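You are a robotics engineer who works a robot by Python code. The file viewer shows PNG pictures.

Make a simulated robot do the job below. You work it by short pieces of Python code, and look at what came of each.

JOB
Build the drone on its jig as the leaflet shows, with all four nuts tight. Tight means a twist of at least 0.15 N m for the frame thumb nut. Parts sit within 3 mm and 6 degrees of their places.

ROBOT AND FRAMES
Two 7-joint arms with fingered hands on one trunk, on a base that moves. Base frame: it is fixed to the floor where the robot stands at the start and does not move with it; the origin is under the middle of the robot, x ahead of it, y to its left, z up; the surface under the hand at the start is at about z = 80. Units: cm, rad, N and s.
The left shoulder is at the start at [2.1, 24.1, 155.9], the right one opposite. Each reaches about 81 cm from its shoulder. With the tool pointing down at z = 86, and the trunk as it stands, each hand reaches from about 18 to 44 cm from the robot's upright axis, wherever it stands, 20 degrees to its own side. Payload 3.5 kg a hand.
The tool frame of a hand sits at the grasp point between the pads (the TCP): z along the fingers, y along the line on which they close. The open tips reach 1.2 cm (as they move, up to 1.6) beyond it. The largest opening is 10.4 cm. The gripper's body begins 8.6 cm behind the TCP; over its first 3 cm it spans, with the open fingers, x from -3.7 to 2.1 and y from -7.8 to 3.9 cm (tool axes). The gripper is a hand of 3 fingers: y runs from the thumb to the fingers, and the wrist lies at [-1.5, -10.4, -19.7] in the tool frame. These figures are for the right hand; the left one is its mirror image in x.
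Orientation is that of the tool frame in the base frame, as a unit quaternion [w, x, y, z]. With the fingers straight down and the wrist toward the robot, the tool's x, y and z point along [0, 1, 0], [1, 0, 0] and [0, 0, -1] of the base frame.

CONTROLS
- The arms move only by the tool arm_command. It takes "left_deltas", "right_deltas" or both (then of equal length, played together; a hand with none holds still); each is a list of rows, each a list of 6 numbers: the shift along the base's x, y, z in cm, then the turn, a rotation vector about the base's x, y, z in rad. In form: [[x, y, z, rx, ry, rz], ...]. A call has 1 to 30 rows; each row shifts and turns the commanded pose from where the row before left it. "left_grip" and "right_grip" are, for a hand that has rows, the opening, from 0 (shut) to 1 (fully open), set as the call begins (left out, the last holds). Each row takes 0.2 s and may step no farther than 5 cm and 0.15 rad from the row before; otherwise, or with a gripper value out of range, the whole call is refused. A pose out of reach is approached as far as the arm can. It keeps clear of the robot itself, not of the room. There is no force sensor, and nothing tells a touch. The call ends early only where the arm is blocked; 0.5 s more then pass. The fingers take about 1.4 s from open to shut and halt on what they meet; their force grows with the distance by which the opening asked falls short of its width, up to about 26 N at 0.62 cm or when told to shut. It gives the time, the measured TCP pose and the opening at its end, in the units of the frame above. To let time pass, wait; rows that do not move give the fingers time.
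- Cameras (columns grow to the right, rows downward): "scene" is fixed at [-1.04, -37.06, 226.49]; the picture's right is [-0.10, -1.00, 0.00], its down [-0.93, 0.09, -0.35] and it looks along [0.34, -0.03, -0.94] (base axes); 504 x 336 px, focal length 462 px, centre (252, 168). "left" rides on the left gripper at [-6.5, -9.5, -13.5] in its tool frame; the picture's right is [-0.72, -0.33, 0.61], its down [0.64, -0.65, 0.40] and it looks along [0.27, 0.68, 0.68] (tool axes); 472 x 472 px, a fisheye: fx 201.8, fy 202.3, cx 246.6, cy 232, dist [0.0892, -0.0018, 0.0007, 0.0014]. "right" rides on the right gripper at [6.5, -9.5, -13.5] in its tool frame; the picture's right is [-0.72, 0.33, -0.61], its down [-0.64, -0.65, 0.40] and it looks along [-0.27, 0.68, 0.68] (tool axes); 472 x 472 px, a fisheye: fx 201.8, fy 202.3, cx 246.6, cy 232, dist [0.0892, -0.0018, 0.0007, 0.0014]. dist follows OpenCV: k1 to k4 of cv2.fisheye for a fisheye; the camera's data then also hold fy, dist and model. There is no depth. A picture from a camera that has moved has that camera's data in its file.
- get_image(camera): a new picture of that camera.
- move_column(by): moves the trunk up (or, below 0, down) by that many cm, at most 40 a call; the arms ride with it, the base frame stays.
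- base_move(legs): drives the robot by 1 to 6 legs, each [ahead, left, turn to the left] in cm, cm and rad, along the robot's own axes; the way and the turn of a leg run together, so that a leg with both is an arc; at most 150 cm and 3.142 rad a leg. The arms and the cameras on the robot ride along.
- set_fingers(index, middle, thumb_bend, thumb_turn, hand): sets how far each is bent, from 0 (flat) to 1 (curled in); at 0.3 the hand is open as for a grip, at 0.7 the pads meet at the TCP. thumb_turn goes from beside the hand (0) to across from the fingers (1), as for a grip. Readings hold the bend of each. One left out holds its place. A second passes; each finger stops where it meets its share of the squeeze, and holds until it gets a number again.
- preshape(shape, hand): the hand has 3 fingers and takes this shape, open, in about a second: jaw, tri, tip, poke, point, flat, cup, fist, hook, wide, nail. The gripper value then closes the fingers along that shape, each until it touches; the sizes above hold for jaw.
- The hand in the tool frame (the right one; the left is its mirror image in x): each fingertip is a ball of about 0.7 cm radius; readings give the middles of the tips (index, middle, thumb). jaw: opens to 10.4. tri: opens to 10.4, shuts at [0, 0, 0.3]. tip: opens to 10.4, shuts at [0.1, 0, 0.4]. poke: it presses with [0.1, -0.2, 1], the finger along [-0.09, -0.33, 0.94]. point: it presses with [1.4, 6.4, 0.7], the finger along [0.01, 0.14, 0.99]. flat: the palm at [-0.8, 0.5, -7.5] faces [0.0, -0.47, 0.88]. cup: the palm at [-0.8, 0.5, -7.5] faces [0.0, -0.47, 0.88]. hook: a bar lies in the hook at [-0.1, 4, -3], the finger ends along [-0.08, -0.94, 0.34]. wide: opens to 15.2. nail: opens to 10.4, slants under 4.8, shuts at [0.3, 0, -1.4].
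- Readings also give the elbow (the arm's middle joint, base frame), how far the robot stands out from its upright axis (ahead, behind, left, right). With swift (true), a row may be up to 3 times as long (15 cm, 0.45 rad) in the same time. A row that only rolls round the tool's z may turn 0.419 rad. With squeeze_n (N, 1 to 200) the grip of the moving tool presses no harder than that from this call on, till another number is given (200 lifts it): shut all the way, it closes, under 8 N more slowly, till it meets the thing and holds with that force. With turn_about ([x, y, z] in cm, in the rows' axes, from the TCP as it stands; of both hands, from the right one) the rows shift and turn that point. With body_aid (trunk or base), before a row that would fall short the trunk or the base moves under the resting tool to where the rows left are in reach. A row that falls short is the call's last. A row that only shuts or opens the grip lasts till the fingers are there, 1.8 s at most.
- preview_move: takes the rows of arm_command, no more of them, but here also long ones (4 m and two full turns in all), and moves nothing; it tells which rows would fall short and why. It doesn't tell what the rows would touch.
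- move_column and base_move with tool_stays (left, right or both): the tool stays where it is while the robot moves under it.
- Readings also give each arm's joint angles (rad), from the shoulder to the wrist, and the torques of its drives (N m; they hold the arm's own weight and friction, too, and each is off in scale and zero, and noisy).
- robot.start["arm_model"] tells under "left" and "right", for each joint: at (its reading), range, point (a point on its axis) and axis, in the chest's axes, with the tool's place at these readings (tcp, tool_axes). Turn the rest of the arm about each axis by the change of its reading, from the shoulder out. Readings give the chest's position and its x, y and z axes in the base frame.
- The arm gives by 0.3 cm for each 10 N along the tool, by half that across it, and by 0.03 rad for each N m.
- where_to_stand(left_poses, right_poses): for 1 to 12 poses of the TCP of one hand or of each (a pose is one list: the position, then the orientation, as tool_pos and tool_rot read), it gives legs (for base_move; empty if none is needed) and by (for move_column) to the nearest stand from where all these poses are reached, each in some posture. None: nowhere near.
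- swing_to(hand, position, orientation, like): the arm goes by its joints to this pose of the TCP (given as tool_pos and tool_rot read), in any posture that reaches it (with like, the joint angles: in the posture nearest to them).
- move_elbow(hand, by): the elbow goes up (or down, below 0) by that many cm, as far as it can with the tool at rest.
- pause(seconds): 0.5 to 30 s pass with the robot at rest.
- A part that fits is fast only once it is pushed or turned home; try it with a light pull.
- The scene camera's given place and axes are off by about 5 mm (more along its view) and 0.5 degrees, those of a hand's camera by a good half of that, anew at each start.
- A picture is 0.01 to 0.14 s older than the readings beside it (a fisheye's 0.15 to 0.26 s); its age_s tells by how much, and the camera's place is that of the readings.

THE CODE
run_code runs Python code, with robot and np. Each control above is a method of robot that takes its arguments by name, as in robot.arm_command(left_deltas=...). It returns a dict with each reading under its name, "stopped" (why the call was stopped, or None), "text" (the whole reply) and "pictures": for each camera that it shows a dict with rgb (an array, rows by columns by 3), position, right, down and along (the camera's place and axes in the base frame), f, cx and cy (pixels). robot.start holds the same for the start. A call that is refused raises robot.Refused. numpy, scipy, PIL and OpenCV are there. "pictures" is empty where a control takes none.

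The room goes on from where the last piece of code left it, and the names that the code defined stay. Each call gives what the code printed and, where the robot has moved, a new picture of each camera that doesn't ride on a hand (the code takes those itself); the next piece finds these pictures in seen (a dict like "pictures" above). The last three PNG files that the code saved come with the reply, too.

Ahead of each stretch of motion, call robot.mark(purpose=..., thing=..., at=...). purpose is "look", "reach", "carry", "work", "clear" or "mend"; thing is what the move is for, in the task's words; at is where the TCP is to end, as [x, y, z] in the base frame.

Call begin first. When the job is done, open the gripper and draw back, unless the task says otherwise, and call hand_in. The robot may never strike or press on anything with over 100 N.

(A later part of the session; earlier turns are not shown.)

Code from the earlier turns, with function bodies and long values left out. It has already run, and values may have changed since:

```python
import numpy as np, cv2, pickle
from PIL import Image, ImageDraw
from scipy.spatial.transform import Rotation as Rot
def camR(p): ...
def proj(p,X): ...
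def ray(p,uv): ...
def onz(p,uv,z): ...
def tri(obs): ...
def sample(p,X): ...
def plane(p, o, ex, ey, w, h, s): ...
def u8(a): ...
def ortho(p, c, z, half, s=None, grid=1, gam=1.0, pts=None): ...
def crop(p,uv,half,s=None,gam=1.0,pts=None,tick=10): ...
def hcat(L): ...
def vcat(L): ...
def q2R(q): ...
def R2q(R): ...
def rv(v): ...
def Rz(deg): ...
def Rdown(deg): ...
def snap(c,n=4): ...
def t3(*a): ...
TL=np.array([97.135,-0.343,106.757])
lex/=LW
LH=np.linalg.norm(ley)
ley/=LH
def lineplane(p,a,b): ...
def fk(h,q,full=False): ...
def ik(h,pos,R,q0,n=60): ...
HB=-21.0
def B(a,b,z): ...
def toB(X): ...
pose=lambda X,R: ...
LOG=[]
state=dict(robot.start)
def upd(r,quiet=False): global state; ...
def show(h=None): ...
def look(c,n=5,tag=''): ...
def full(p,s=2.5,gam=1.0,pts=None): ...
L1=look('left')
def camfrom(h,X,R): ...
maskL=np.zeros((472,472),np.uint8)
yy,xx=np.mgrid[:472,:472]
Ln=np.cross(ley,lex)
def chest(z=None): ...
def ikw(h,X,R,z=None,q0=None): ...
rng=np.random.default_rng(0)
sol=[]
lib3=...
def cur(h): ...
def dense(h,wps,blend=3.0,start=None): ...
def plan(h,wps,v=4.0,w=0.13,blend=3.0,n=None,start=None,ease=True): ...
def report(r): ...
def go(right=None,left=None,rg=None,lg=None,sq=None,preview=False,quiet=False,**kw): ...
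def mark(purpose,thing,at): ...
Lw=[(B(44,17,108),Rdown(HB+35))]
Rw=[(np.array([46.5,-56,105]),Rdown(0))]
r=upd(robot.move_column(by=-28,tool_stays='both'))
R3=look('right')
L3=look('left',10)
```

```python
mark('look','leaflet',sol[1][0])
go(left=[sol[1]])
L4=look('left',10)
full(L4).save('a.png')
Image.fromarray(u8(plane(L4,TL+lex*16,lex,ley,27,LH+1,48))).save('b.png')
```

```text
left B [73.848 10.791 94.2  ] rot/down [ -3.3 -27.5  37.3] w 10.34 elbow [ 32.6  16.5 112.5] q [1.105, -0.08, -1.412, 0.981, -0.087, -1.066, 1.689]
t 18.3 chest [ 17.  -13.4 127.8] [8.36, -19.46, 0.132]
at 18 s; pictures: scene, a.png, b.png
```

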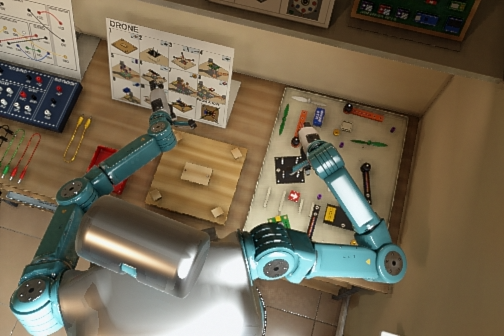

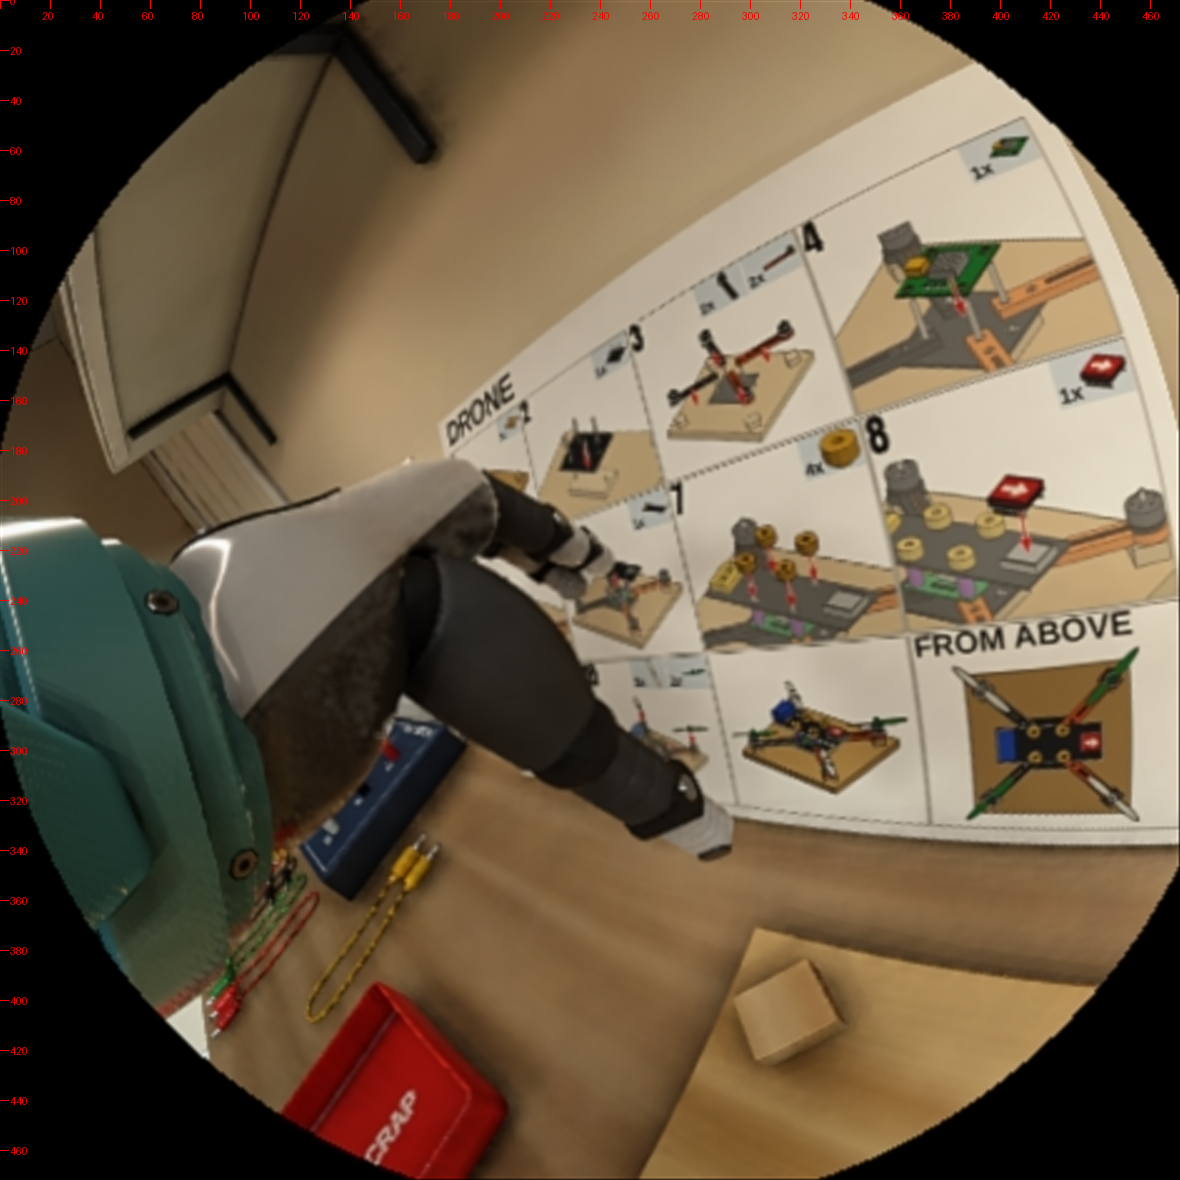

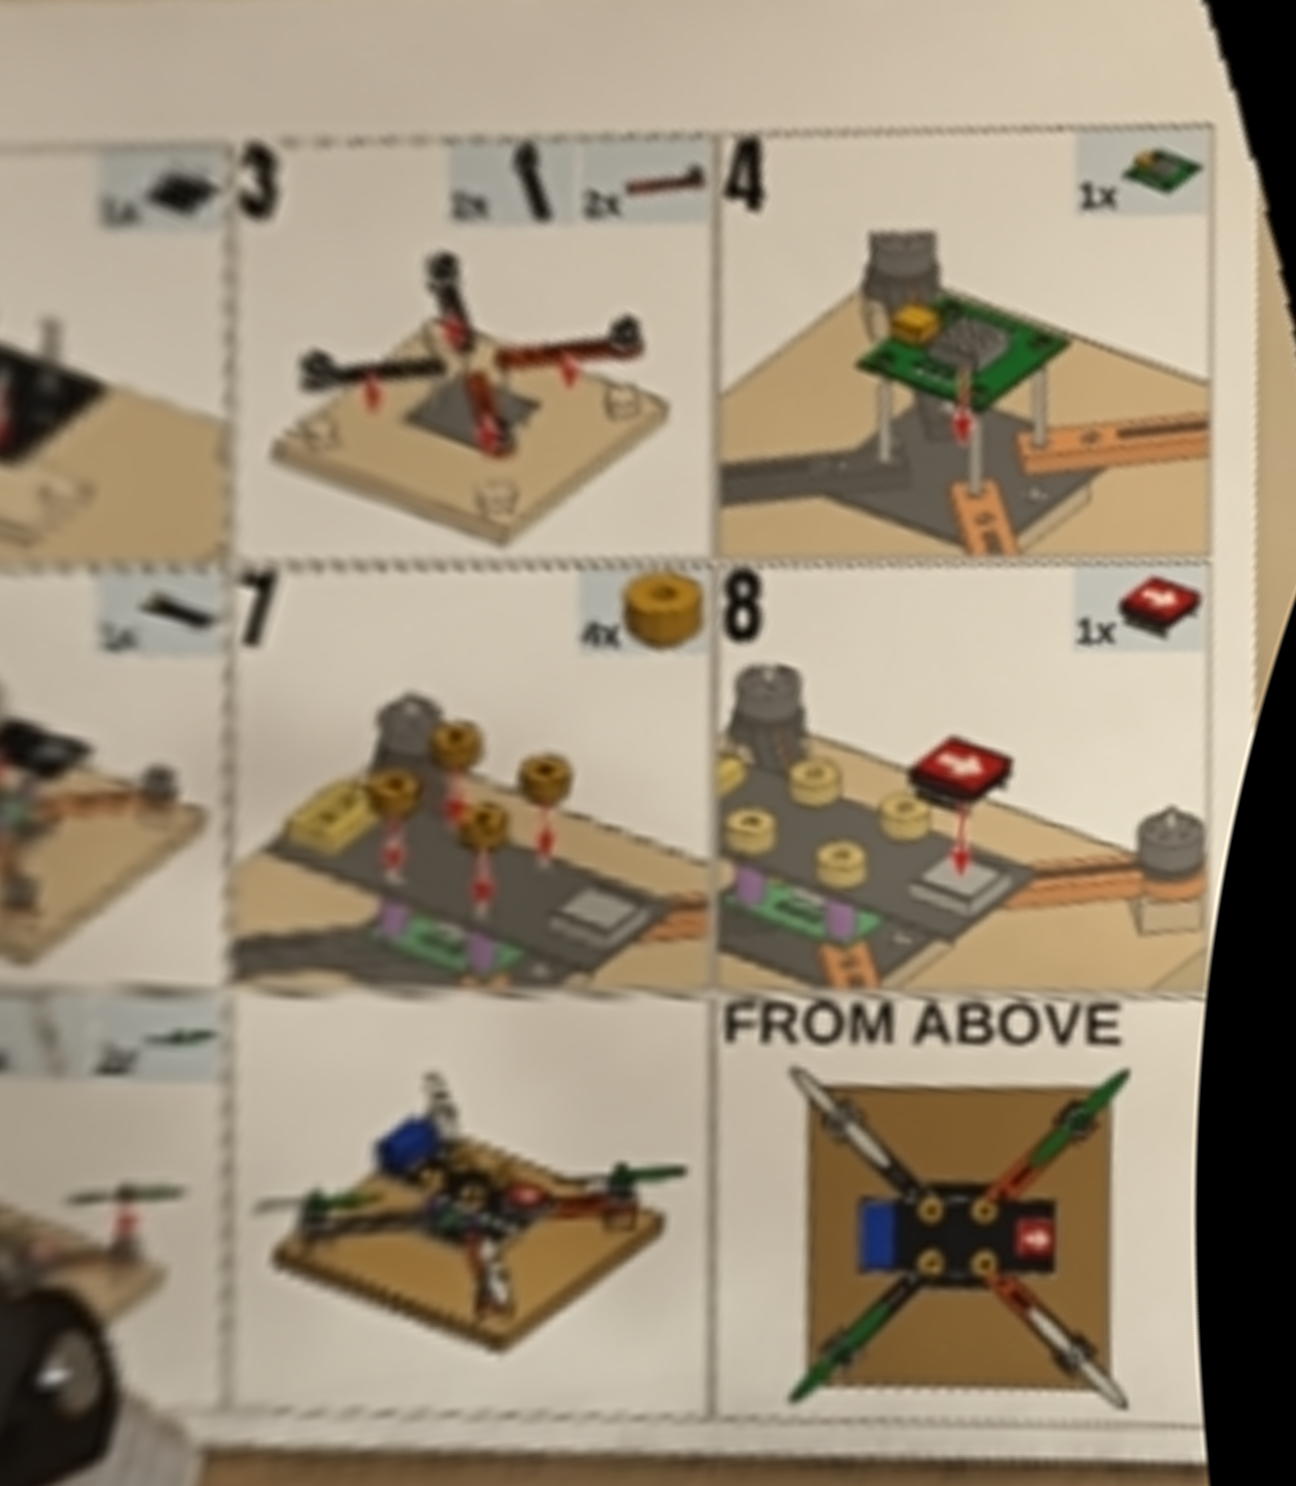

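```python
J0=B(56,-3.5,85)
c,C=chest();sh=c+C@[2,24.05,0]
G=np.array([J0+B(a,b,z) for a in(-6,6) for b in(-9,6) for z in(-1,6)]+[J0+B(a,b,1) for a in (-10,10) for b in (-10,10)])
hp=np.array([[0,2.5,1],[0,-2.5,1],[2.8,6,-6],[-2.8,6,-6],[0,-6,-7],[-6.5,-9.5,-13.5],[0,4,-12],[0,0,-20],[1.5,-10.4,-19.7]])
def score(x):
    cam=B(*x[:3]);R=rv(B(x[4],x[5],0))@Rdown(HB+x[3])
    X=cam-R@[-6.5,-9.5,-13.5];H=X+hp@R.T
    Hb=np.array([toB(h) for h in H])
    pen=3*(np.maximum(0,90-H[:,2]).sum()+np.maximum(0,6-(H-TL)@Ln).sum()+max(0,np.linalg.norm(H[-1]-sh)-54)+np.maximum(0,19-Hb[:,1]).sum()+max(0,25-Hb[-1,1]))
    p=camfrom('left',X,R);uv=proj(p,G).round().astype(int)
    ok=(uv>=8).all(1)&(uv<464).all(1);ok[ok]=maskL[uv[ok,1],uv[ok,0]]==0
    D=np.linalg.norm(J0-cam);el=np.degrees(np.arcsin((cam[2]-J0[2])/D))
    return 202/D+10*ok.mean()-pen-0.7*np.hypot(x[4],x[5])-0.08*abs(el-33)-0.1*abs(x[0]-55),ok.mean(),X,R
for trial in range(4):
    x=np.array([54,21,101,-40+10*trial,0,-.4]);s=score(x)
    for it in range(6000):
        y=x+rng.normal(0,1,6)*[2,2,2,8,.1,.1]*rng.choice([.3,1,2]);t=score(y)
        if t[0]>s[0]-0.1*rng.random()*(it<4500):x,s=y,t
    print(x,s[:2],toB(s[2]),ikw('left',s[2],s[3]));sol.append(s[2:])
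```

```text
[ 48.489  24.62  105.643 -28.526  -0.179   0.072] (np.float64(14.687172655485435), np.float64(1.0)) [58.934 23.303 91.363] (array([ 1.245,  0.475, -1.412,  0.994,  1.856, -0.879, -0.673]), np.float64(0.002583101274323333), array([ 34.279,  20.025, 117.025]))
[ 47.793  26.11  105.022 -39.377  -0.      0.026] (np.float64(14.761819440837183), np.float64(1.0)) [58.901 25.101 91.225] (array([ 1.3  ,  0.473, -1.494,  0.994,  1.846, -0.882, -0.872]), np.float64(0.0020230998974311632), array([ 34.791,  20.   , 118.248]))
[ 47.834  25.893 104.992 -37.298  -0.049   0.026] (np.float64(14.763787737608917), np.float64(1.0)) [58.975 24.637 91.242] (array([ 1.293,  0.476, -1.493,  0.991,  1.887, -0.866, -0.857]), np.float64(0.002580796405704598), array([ 34.668,  20.097, 118.074]))
[ 48.142  24.835 105.352 -30.327  -0.155   0.08 ] (np.float64(14.705724890854887), np.float64(1.0)) [58.502 23.49  91.013] (array([ 1.249,  0.477, -1.427,  0.995,  1.858, -0.888, -0.703]), np.float64(0.002891189233416777), array([ 34.283,  20.077, 117.105]))
at 18 s; pictures: none, as the robot has not moved
```

```python
def score(x):
    cam=B(*x[:3]);R=rv(B(x[4],x[5],0))@Rdown(HB+x[3])
    X=cam-R@[-6.5,-9.5,-13.5];H=X+hp@R.T
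    rad=np.linalg.norm((H-J0)[:,:2],axis=1)
    pen=3*(np.maximum(0,88.5-H[:,2]).sum()+np.maximum(0,6-(H-TL)@Ln).sum()+max(0,np.linalg.norm(H[-1]-sh)-55)+np.maximum(0,21-rad).sum()+max(0,27-rad[-1]))
    p=camfrom('left',X,R);uv=proj(p,G).round().astype(int)
    ok=(uv>=8).all(1)&(uv<464).all(1);ok[ok]=maskL[uv[ok,1],uv[ok,0]]==0
    D=np.linalg.norm(J0-cam);el=np.degrees(np.arcsin((cam[2]-J0[2])/D))
    return 202/D+10*ok.mean()-pen-0.5*np.hypot(x[4],x[5])-0.03*abs(el-33)-0.06*abs(x[0]-53),ok.mean(),X,R
sol=[]
for trial in range(4):
    x=np.array([48,17,102,-20+10*trial,0.3,-.2]);s=score(x)
    for it in range(6000):
        y=x+rng.normal(0,1,6)*[2,2,2,8,.1,.1]*rng.choice([.3,1,2]);t=score(y)
        if t[0]>s[0]-0.1*rng.random()*(it<4500):x,s=y,t
    print(x,s[:2],toB(s[2]),ikw('left',s[2],s[3]));sol.append(s[2:])
```

```text
[ 49.222  21.705 103.994 -27.13   -0.234   0.093] (np.float64(15.813610671997145), np.float64(1.0)) [59.332 19.863 89.533] (array([ 1.208,  0.42 , -1.422,  0.979,  1.859, -0.84 , -0.618]), np.float64(0.002657293598121874), array([ 34.576,  18.488, 115.785]))
[ 49.209  22.593 103.667 -33.358  -0.147   0.067] (np.float64(15.79831656097928), np.float64(1.0)) [59.797 20.769 89.549] (array([ 1.242,  0.399, -1.465,  0.937,  1.891, -0.85 , -0.766]), np.float64(0.003057058118528447), array([ 35.182,  17.949, 116.501]))
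[ 50.8    21.251 105.31  -29.968  -0.141   0.146] (np.float64(15.821000785780226), np.float64(1.0)) [60.189 20.116 90.299] (array([ 1.326,  0.349, -1.593,  0.896,  1.94 , -0.865, -0.645]), np.float64(0.0030834402854454422), array([ 36.493,  16.641, 118.303]))
[ 49.777  21.741 104.294 -28.531  -0.188   0.121] (np.float64(15.826704696199283), np.float64(1.0)) [59.506 20.245 89.534] (array([ 1.214,  0.387, -1.396,  0.937,  1.798, -0.896, -0.623]), np.float64(0.0015637651660889867), array([ 35.074,  17.605, 115.893]))
at 18 s; pictures: none, as the robot has not moved
```

```python
G=np.array([J0+B(a,b,z) for a in(-5,5) for b in(-8,5) for z in(-1,6)])
def score(x):
    cam=B(*x[:3]);R=rv(B(x[4],x[5],0))@Rdown(HB+x[3])
    X=cam-R@[-6.5,-9.5,-13.5];H=X+hp@R.T
    rad=np.linalg.norm((H-J0)[:,:2],axis=1)
    pen=3*(np.maximum(0,89-H[:,2]).sum()+np.maximum(0,6-(H-TL)@Ln).sum()+max(0,np.linalg.norm(H[-1]-sh)-55)+np.maximum(0,19-rad).sum()+max(0,24-rad[-1]))
    p=camfrom('left',X,R);uv=proj(p,G).round().astype(int)
    ok=(uv>=10).all(1)&(uv<458).all(1);ok[ok]=maskL[uv[ok,1],uv[ok,0]]==0
    D=np.linalg.norm(J0-cam);el=np.degrees(np.arcsin((cam[2]-J0[2])/D))
    return 202/D+10*ok.mean()-pen-0.3*np.hypot(x[4],x[5])-0.02*abs(el-33)-0.02*abs(x[0]-53),ok.mean(),X,R
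sol=[]
for trial in range(5):
    x=np.array([46,14,101,-30+10*trial,0.2,-.3]);s=score(x)
    for it in range(6000):
        y=x+rng.normal(0,1,6)*[2,2,2,8,.1,.1]*rng.choice([.2,.5,1.5]);t=score(y)
        if t[0]>s[0]-0.1*rng.random()*(it<4500):x,s=y,t
    print(x,s[:2],toB(s[2]),ikw('left',s[2],s[3]));sol.append(s[2:])
```

```text
[ 49.837  18.875 102.557 -26.913  -0.406  -0.084] (np.float64(16.67128955123096), np.float64(1.0)) [62.342 15.113 90.549] (array([ 1.37 ,  0.518, -1.879,  1.452,  1.276, -0.157,  0.336]), np.float64(9.484602125815492), array([ 34.322,  21.328, 119.219]))
[ 49.521  20.045 101.105 -34.695  -0.269  -0.232] (np.float64(16.721212649812152), np.float64(1.0)) [63.791 16.788 91.079] (array([ 1.494,  0.337, -2.166,  1.008,  0.182,  0.444,  1.427]), np.float64(0.003491714721550182), array([ 37.327,  16.864, 121.545]))
[ 50.577  19.612 101.863 -31.552  -0.365  -0.135] (np.float64(16.724197673292455), np.float64(1.0)) [63.759 15.62  90.68 ] (array([ 1.482,  0.266, -2.215,  0.886,  0.198,  0.56 ,  1.598]), np.float64(0.005348960153415487), array([ 37.938,  14.919, 121.015]))
[ 35.437  18.541  94.251 -26.966   0.155  -0.67 ] (np.float64(15.514149905386704), np.float64(1.0)) [52.665 21.369 91.097] (array([ 1.042,  0.909, -1.691,  1.821, -0.83 , -0.37 ,  1.544]), np.float64(0.0011312032568400856), array([ 23.785,  29.508, 115.506]))
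[ 51.581  18.157 103.679 -30.02   -0.222  -0.003] (np.float64(16.719365566610037), np.float64(1.0)) [63.097 16.045 90.349] (array([ 1.207,  0.317, -1.405,  0.932,  1.839, -0.761, -0.665]), np.float64(0.002519266455718706), array([ 35.732,  15.617, 115.439]))
at 18 s; pictures: none, as the robot has not moved
```

```python
LP=(B(56.5,17.5,90),Rdown(HB-12))
Lw=[(B(64,15,94),rv(B(0,-.2,0))@Rdown(HB+12)),LP]
Rw=[(np.array([49,-58.5,94]),Rdown(0))]
go(right=Rw,left=Lw,preview=True)
print(ikw('left',*LP),ikw('right',*Rw[0]))
```

```text
10 rows every row is in reach
left fingertips at the last pose, as now bent (base frame): [[63.7, -7.6, 89.7], [64.7, -6.3, 89.6], [54.2, -0.8, 89.8]]
right fingertips at the last pose, as now bent (base frame): [[54.8, -57.9, 93.8], [54.9, -59.6, 93.7], [43.1, -58.4, 93.9]]
(array([ 1.278,  0.578, -1.638,  1.578,  0.934, -0.719,  0.522]), np.float64(0.0006947755305453042), array([ 32.826,  22.658, 117.758])) (array([-0.479,  0.855,  0.476,  2.189,  0.755, -1.14 ,  0.355]), np.float64(0.0017999369275845595), array([ 11.592, -66.665, 110.334]))
at 18 s; pictures: scene
```

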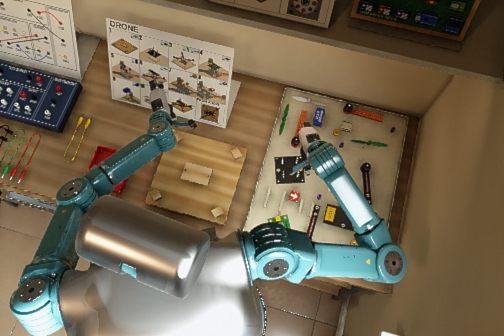

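```python
mark('reach','bottom plate',Rw[0][0])
go(right=Rw,left=Lw)
L5=look('left',10);R4=look('right',10);S1=look('scene',6)
full(L5).save('a.png');full(R4).save('b.png')
```

```text
right B [ 66.613 -37.081  94.14 ] rot/down [ 0.1 -0.2 20.8] w 10.37 elbow [ 34.9 -58.5 110.8] q [-0.49, 0.867, 0.482, 2.196, 0.757, -1.134, 0.374]
t 20.8 chest [ 17.  -13.4 127.8] [8.36, -19.46, 0.132]
left B [56.679 17.623 89.99 ] rot/down [  0.1   0.3 -12. ] w 10.34 elbow [ 23.2  32.7 118.5] q [1.326, 0.567, -1.7, 1.569, 0.958, -0.695, 0.546]
t 20.8 chest [ 17.  -13.4 127.8] [8.36, -19.46, 0.132]
at 21 s; pictures: scene, a.png, b.png
```

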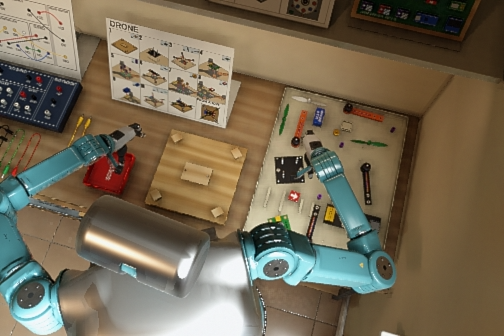

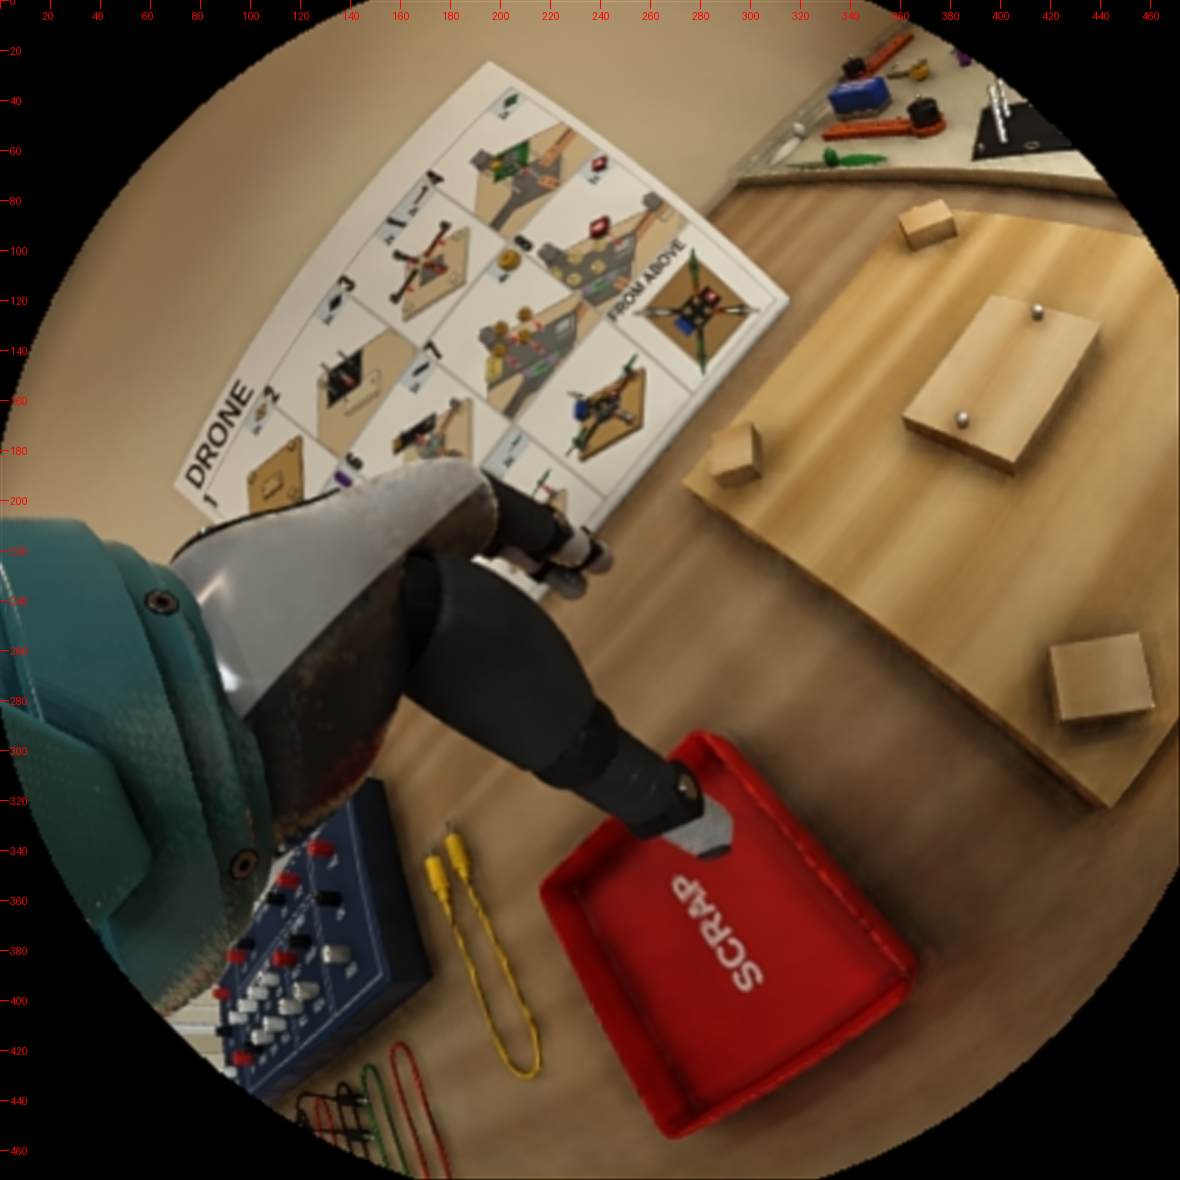

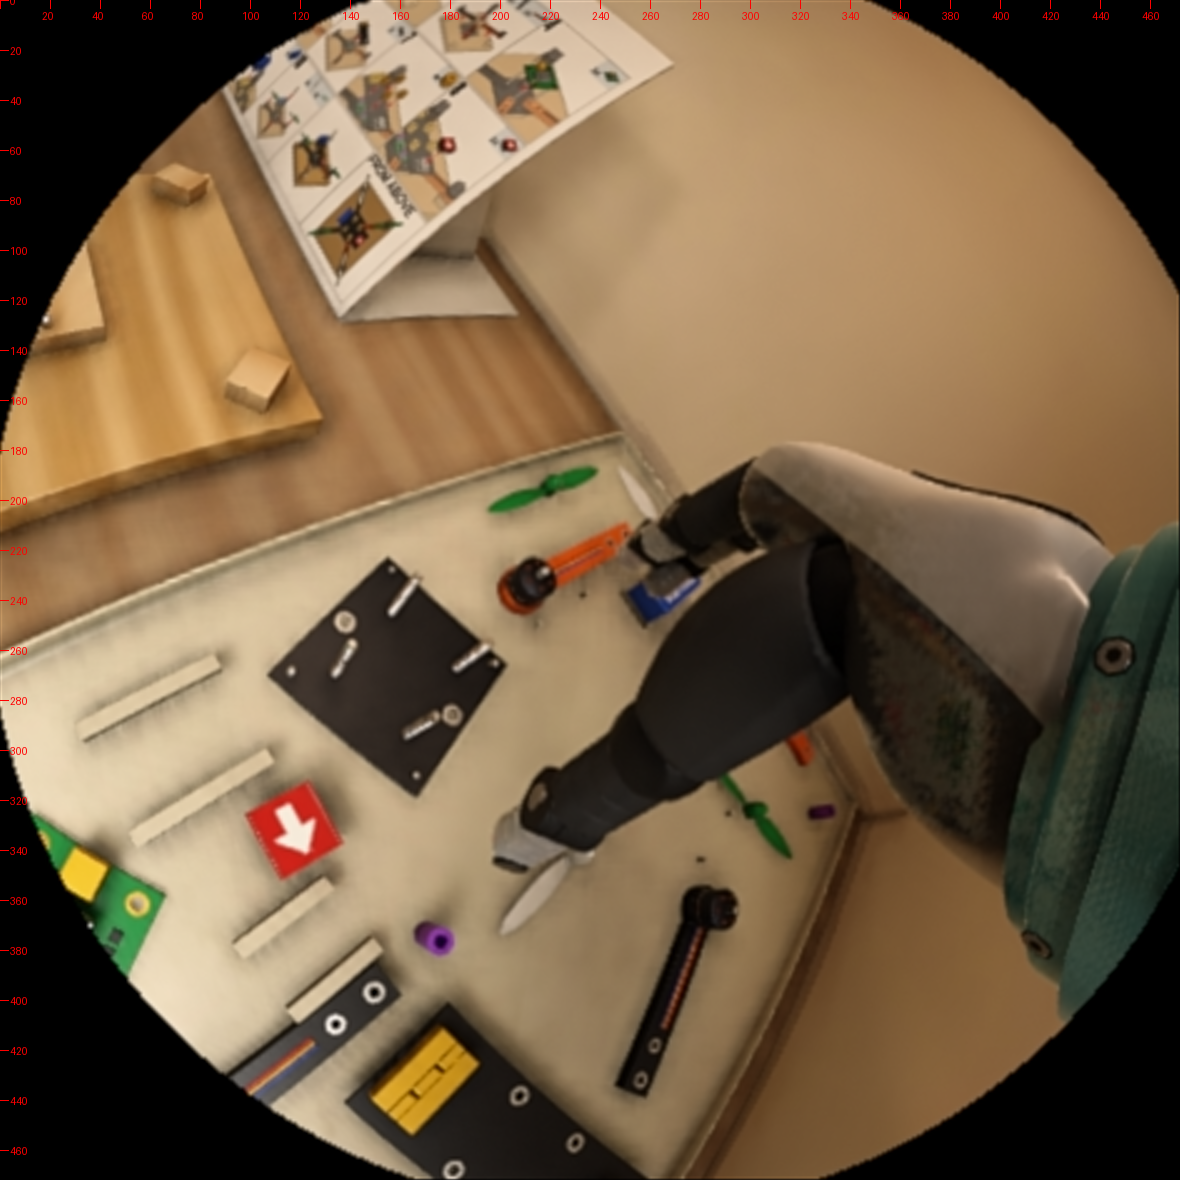

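```python
lib4=r'''
from scipy.ndimage import gaussian_filter, binary_dilation
CAL={'left':np.zeros(6),'right':np.zeros(6),'scene':np.zeros(6)}
def adj(p,cal=None,dn=None):
    # corrected camera: cal = shift (cm) and turn (rad) in camera axes; dn = this picture's own correction (base axes, about the TCP)
    cal=CAL[p['cam']] if cal is None else cal
    if dn is None: dn=p.get('dn')
    q=dict(p);M=p.get('M0')
    if M is None: M=p['M0']=camR(p);p['pos0']=np.array(p['position'],float)
    pos=p['pos0']+M@cal[:3];M2=M@rv(cal[3:6])
    if dn is not None and 'tp' in p:
        D=rv(dn[3:]);pos=p['tp']+dn[:3]+D@(pos-p['tp']);M2=D@M2
    q.update(position=pos,right=M2[:,0],down=M2[:,1],along=M2[:,2],M0=M,pos0=p['pos0']);return q
maskR=np.zeros((472,472),np.uint8)
cv2.fillPoly(maskR,[np.array([(471,205),(445,216),(380,190),(315,173),(245,217),(258,245),(250,285),(195,330),(198,352),(245,342),(335,285),(370,335),(400,355),(405,415),(471,471)])],1)
maskR[np.hypot(xx-246,yy-232)>246]=1
def visible(p,X,m=3):
    uv=proj(p,X);H,W=p['rgb'].shape[:2]
    if ((X-p['position'])@p['along']<0).any():return False
    if (uv<m).any() or (uv[...,0]>W-m).any() or (uv[...,1]>H-m).any():return False
    if p['cam']=='scene':return True
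    i=uv.round().astype(int);return not (maskL if p['cam']=='left' else maskR)[i[...,1],i[...,0]].any()
def basis(n):
    n=np.array(n,float);ex=np.cross([1,0,0] if abs(n[2])>.9 else [0,0,1],n);ex/=np.linalg.norm(ex);return ex,np.cross(ex,n)
def resol(p,X,ex,ey):
    u=proj(p,np.array([X,X+.1*ex,X+.1*ey]));J=(u[1:]-u[0]).T*10;return J
def match(pr,p,X,n,hs,rng_=.8,S=20):
    ex,ey=basis(n);Jr=resol(pr,X,ex,ey);J=resol(p,X,ex,ey)
    def patch(q,h):
        return plane(q,X-h*ex-h*ey,ex,ey,2*h+1.01/S,2*h+1.01/S,S).astype(np.float32)
    def blur(im,Jo):
        C=np.linalg.inv(Jo.T@Jo)*(0.6*S)**2;k=int(min(25,3*np.sqrt(np.linalg.eigvalsh(C).max())))+1
        g=np.stack(np.meshgrid(np.arange(-k,k+1),np.arange(-k,k+1)),-1);K=np.exp(-.5*np.einsum('...i,ij,...j',g,np.linalg.inv(C),g));return cv2.filter2D(im,-1,(K/K.sum()).astype(np.float32))
    hs=round(hs*S)/S;rng_=round(rng_*S)/S;m=int(round(.5*S))
    A=blur(patch(pr,hs+.5),J)[m:-m,m:-m];Bq=blur(patch(p,hs+rng_+.5),Jr)[m:-m,m:-m]
    r=cv2.matchTemplate(Bq,A,cv2.TM_CCOEFF_NORMED);j,i=np.unravel_index(r.argmax(),r.shape)
    if not(0<i<r.shape[1]-1 and 0<j<r.shape[0]-1):return None,0
    di=.5*(r[j,i-1]-r[j,i+1])/(r[j,i-1]-2*r[j,i]+r[j,i+1]);dj=.5*(r[j-1,i]-r[j+1,i])/(r[j-1,i]-2*r[j,i]+r[j+1,i])
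    Y=X+ex*((i+di)/S-rng_)+ey*((j+dj)/S-rng_)
    return proj(p,Y),r[j,i]
FEAT=[]
def addf(X,n=(0,0,1),hs=.8,name='',until=10**6,since=0): FEAT.append(dict(X=np.array(X,float),n=np.array(n,float),hs=hs,name=name,obs={},until=until,since=since))
def track(idx,rng_=.8,thr=.88,feats=None):
    for f in (feats or FEAT):
        X,n=f['X'],f['n'];ex,ey=basis(n);C=np.array([X+a*ex*f['hs']+b*ey*f['hs'] for a in(-1,0,1) for b in(-1,0,1)])
        c=[]
        for i in idx:
            if not f['since']<=i<=f['until']:continue
            p=adj(LOG[i]);d=p['position']-X
            if visible(p,C) and d@n/np.linalg.norm(d)>.35: c.append((np.linalg.svd(resol(p,X,ex,ey))[1][1],i,p))
        c.sort(key=lambda t:-t[0])
        if 'ref' not in f:
            if len(c)<2:continue
            f['ref']=c[0][1];f['ruv']=proj(c[0][2],X)
        pr=adj(LOG[f['ref']]);d=ray(pr,f['ruv']);Xr=pr['position']+d*((X-pr['position'])@n)/(d@n)
        f['obs'][f['ref']]=f['ruv']
        for s,i,p in c:
            if i==f['ref']:continue
            uv,sc=match(pr,p,Xr,n,f['hs'],rng_)
            if sc>thr:f['obs'][i]=uv
            else:f['obs'].pop(i,None)
def bundle(sp=.06,sr=.0015,su=.25,verbose=True):
    from scipy.sparse import lil_matrix
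    F=[f for f in FEAT if len(f['obs'])>=2];idx=sorted({i for f in F for i in f['obs']});cams=['left','right','scene']
    ob={i:([k for k,f in enumerate(F) if i in f['obs']],np.array([f['obs'][i] for f in F if i in f['obs']])) for i in idx}
    x0=np.r_[np.concatenate([CAL[c] for c in cams]),np.concatenate([LOG[i].get('dn',np.zeros(6)) for i in idx]),np.concatenate([f['X'] for f in F])]
    o=18+6*len(idx);pri=np.r_[np.tile([.3,.3,.3,.005,.005,.005],2),[.5,.5,1,.009,.009,.009],np.tile([sp]*3+[sr]*3,len(idx))]
    def res(x,rob=True):
        X=x[o:].reshape(-1,3);r=[x[:o]/pri]
        for j,i in enumerate(idx):
            c=cams.index(LOG[i]['cam']);p=adj(LOG[i],x[6*c:6*c+6],x[18+6*j:24+6*j]);e=((proj(p,X[ob[i][0]])-ob[i][1])/su).ravel()
            r.append(np.sign(e)*np.sqrt(4*np.log1p(e*e/4)) if rob else e*su)
        return np.concatenate(r) if rob else r[1:]
    n=o+sum(2*len(ob[i][0]) for i in idx);Sp=lil_matrix((n,len(x0)),dtype=int)
    for k in range(o):Sp[k,k]=1
    row=o
    for j,i in enumerate(idx):
        c=cams.index(LOG[i]['cam'])
        for k in ob[i][0]:
            Sp[row:row+2,6*c:6*c+6]=1;Sp[row:row+2,18+6*j:24+6*j]=1;Sp[row:row+2,o+3*k:o+3*k+3]=1;row+=2
    from scipy.optimize._numdiff import approx_derivative, group_columns
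    g=group_columns(Sp);x=x0.copy();lam=1e-4
    for it in range(25):
        r=res(x);J=approx_derivative(res,x,sparsity=(Sp,g),method='2-point',abs_step=1e-6).toarray();H=J.T@J
        for _ in range(8):
            dx=-np.linalg.solve(H+lam*np.diag(np.diag(H))*1e-3+1e-6*np.eye(len(x)),J.T@r);r2=res(x+dx)
            if r2@r2<r@r: lam/=5;x=x+dx;break
            lam*=10
        if r@r-r2@r2<1e-2:break
    sd=np.sqrt(np.diag(np.linalg.inv(H+1e-6*np.eye(len(x)))))
    for c in range(3):
        CAL[cams[c]]=x[6*c:6*c+6].copy()
        if verbose:print(cams[c],x[6*c:6*c+3],np.degrees(x[6*c+3:6*c+6]),'sd',sd[6*c:6*c+3],np.degrees(sd[6*c+3:6*c+6]))
    for (j,i),e in zip(enumerate(idx),res(x,False)):
        LOG[i]['dn']=x[18+6*j:24+6*j].copy()
        if verbose:print(i,LOG[i]['cam'],len(e)//2,'med %.2f'%np.median(abs(e)),LOG[i]['dn'][:3],np.degrees(LOG[i]['dn'][3:]))
    for k,f in enumerate(F):f['X']=x[o+3*k:o+3*k+3].copy()
'''
open('lib4.py','w').write(lib4);exec(lib4)
for u in np.arange(3,40,4.5):
    for v in (2.2,5,9,13,17.5,22,26): 
        if v<3 and u>9: continue
        addf(TL+lex*u+ley*v,Ln,1.8,'leaf')
def t25(*a): return np.array(a)/2.5
for nm,uv,z,hs in [('hole',(345,621),80.7,.7),('hole',(452,715),80.7,.7),('fc',(295,830),81.6,1.3),('ak',(374,992),81.2,.7),('ak',(335,1024),81.2,.7),('tp',(519,1096),80.7,.7),('tp',(575,1142),80.7,.7),('ak1',(655,1045),81.2,.7),('ak1',(640,1080),81.2,.7),('pdb',(138,904),80.7,.7),('yel',(425,1080),81.5,1.2),('pc',(415,785),80.7,.8),('pc',(280,675),80.7,.8),('pc',(390,565),80.7,.8),('speck',(701,859),80.4,.7),('speck',(583,594),80.4,.6),('pg',(550,486),81,1.5),('pg',(755,810),81,1.5)]:
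    addf(onz(R4,t25(*uv),z),hs=hs,name=nm,until=len(LOG)-1)
for nm,uv,z,hs in [('tp',(438,1065),80.7,.7),('tp',(484,1107),80.7,.7),('pdb',(156,831),80.7,.7),('pdb',(117,902),80.7,.7),('pdb',(191,941),80.7,.7),('speck',(309,1077),80.4,.7),('speck',(358,1124),80.4,.7)]:
    addf(onz(R3,t25(*uv),z),hs=hs,name=nm,until=len(LOG)-1)
for nm,uv,z,hs in [('scrap',(700,905),80.4,1.5),('scrap',(735,965),80.4,1.5),('pin',(962,419),83.8,.6),('pin',(1037,312),83.8,.6),('yl',(447,865),80.6,1.5)]:
    addf(onz(L5,t25(*uv),z),hs=hs,name=nm,until=len(LOG)-1)
import time
t0=time.time();IDX=list(range(len(LOG)))
track(IDX,1.4,.85);bundle(verbose=False);track(IDX,.6,.9);bundle(verbose=False);track(IDX,.3,.92);bundle();print(time.time()-t0)
for f in FEAT:
    if f['name']!='leaf':print(f['name'],toB(f['X']),sorted(f['obs']))
```

```text
left [ 0.075  0.173 -0.313] [ 0.019 -0.023  0.285] sd [0.089 0.123 0.117] [0.067 0.072 0.096]
right [0.258 0.427 0.467] [-0.184 -0.034  0.004] sd [0.133 0.12  0.115] [0.083 0.089 0.093]
scene [-0.004 -0.068  1.04 ] [-0.226 -0.153  0.39 ] sd [0.253 0.302 0.188] [0.115 0.095 0.085]
0 scene 59 med 0.06 [0. 0. 0.] [0. 0. 0.]
1 left 64 med 0.04 [-0.005 -0.049  0.03 ] [-0.073 -0.04  -0.047]
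2 right 73 med 0.03 [-0.029  0.008 -0.035] [-0.04   0.053 -0.031]
3 left 58 med 0.04 [-0.016  0.061  0.003] [ 0.095 -0.075  0.06 ]
4 right 77 med 0.03 [-0.018 -0.072  0.03 ] [ 0.042 -0.086 -0.074]
5 left 58 med 0.04 [-0.002  0.028 -0.057] [0.028 0.069 0.033]
6 right 78 med 0.03 [-0.04  -0.019  0.049] [-0.013  0.021 -0.067]
7 right 78 med 0.03 [ 0.02  -0.024 -0.006] [ 0.078 -0.073 -0.072]
8 left 28 med 0.05 [-0.043 -0.094  0.018] [-0.081  0.109  0.005]
9 left 33 med 0.05 [0.082 0.058 0.012] [ 0.028 -0.002  0.015]
10 left 41 med 0.04 [-0.032  0.022  0.011] [-0.063 -0.017 -0.11 ]
11 right 48 med 0.04 [ 0.081  0.08  -0.05 ] [-0.051  0.102  0.241]
12 scene 54 med 0.04 [0. 0. 0.] [0. 0. 0.]
28.04003095626831
hole [ 64.972 -28.847  80.882] [1, 2, 3, 4, 6, 7, 11, 12]
hole [ 67.434 -36.167  80.422] [6, 7, 11]
fc [ 57.227 -36.195  82.158] [1, 2, 4, 6, 7, 11, 12]
ak [ 55.493 -44.136  81.523] [4, 6, 7, 11]
ak [ 53.28  -44.025  81.531] [0, 4, 6, 7, 11, 12]
tp [ 56.672 -53.465  81.649] [0, 4, 6, 7, 11]
tp [ 56.641 -58.222  81.692] [0, 4, 6, 7, 11]
ak1 [ 63.83  -59.158  81.534] [2, 4, 6, 7, 11]
ak1 [ 61.632 -59.667  81.559] [2, 4, 6, 7, 11]
pdb [ 49.872 -35.049  80.732] [4, 6, 7, 11]
yel [ 54.329 -48.51   82.409] [2, 4, 6, 7, 11]
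pc [ 63.322 -37.934  80.846] [1, 2, 3, 4, 6, 7, 11]
pc [ 60.671 -29.761  80.802] [1, 2, 3, 4, 6, 7, 11]
pc [ 69.087 -27.03   80.676] [0, 1, 2, 3, 4, 6, 7, 10, 11]
speck [ 75.619 -54.807  80.665] [11]
speck [ 80.458 -34.555  80.906] [0, 3, 4, 6, 7, 11]
pg [ 83.829 -26.242  80.94 ] [0, 2, 4, 6, 7, 11, 12]
pg [ 82.615 -56.611  81.04 ] [11]
tp [ 51.802 -53.48   81.798] [0, 2, 4, 6, 7]
tp [ 51.936 -58.531  81.82 ] [0, 2, 4, 6, 7]
pdb [ 47.527 -30.895  80.774] [0, 1, 2, 3, 4, 6, 7]
pdb [ 43.294 -33.102  80.811] [2, 4, 6, 7]
pdb [ 45.563 -37.355  80.815] [2, 4, 6, 7]
speck [ 45.46  -48.342  80.8  ] [4, 6, 7]
speck [ 45.333 -52.998  80.687] [2, 6, 7]
scrap [51.491 24.886 80.616] [0, 1, 2, 5, 10]
scrap [48.293 25.23  80.491] [0, 1, 2, 5, 10, 12]
pin [56.205 -0.05  83.479] [10]
pin [55.936 -7.46  83.702] [10]
yl [64.522 39.734 80.797] [0, 5, 8, 12]
at 21 s; pictures: none, as the robot has not moved
```

```python
def tipsW(p): return p['tp']+p['tips']@q2R(p['tq']).T
def circ(X,r,n=(0,0,1),k=16):
    ex,ey=basis(n);return [np.array(X)+r*(np.cos(t)*ex+np.sin(t)*ey) for t in np.arange(k)*2*np.pi/k]
def balls(p): 
    return [q for t in tipsW(p) for q in circ(t,.7,(t-p['position'])/np.linalg.norm(t-p['position']),10)]
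a=adj(R4,dn=np.zeros(6));b=adj(L5,dn=np.zeros(6))
vcat([hcat([crop(a,(265,225),30,s=10,gam=.6,pts=balls(a)),crop(a,(212,335),30,s=10,gam=.7,pts=balls(a))]),hcat([crop(b,(230,225),30,s=10,gam=.6,pts=balls(b)),crop(b,(280,332),30,s=10,gam=.7,pts=balls(b))])]).save('a.png')
hcat([crop(adj(R4),(156,268),55,gam=.7),crop(adj(L5),(400,152),48)]).save('b.png')
hcat([crop(adj(L1),(434,168),36,s=12,gam=.7),crop(adj(L5),(410,48),36,s=12,gam=.6)]).save('c.png')
```

```text
at 21 s; pictures: a.png, b.png, c.png
```

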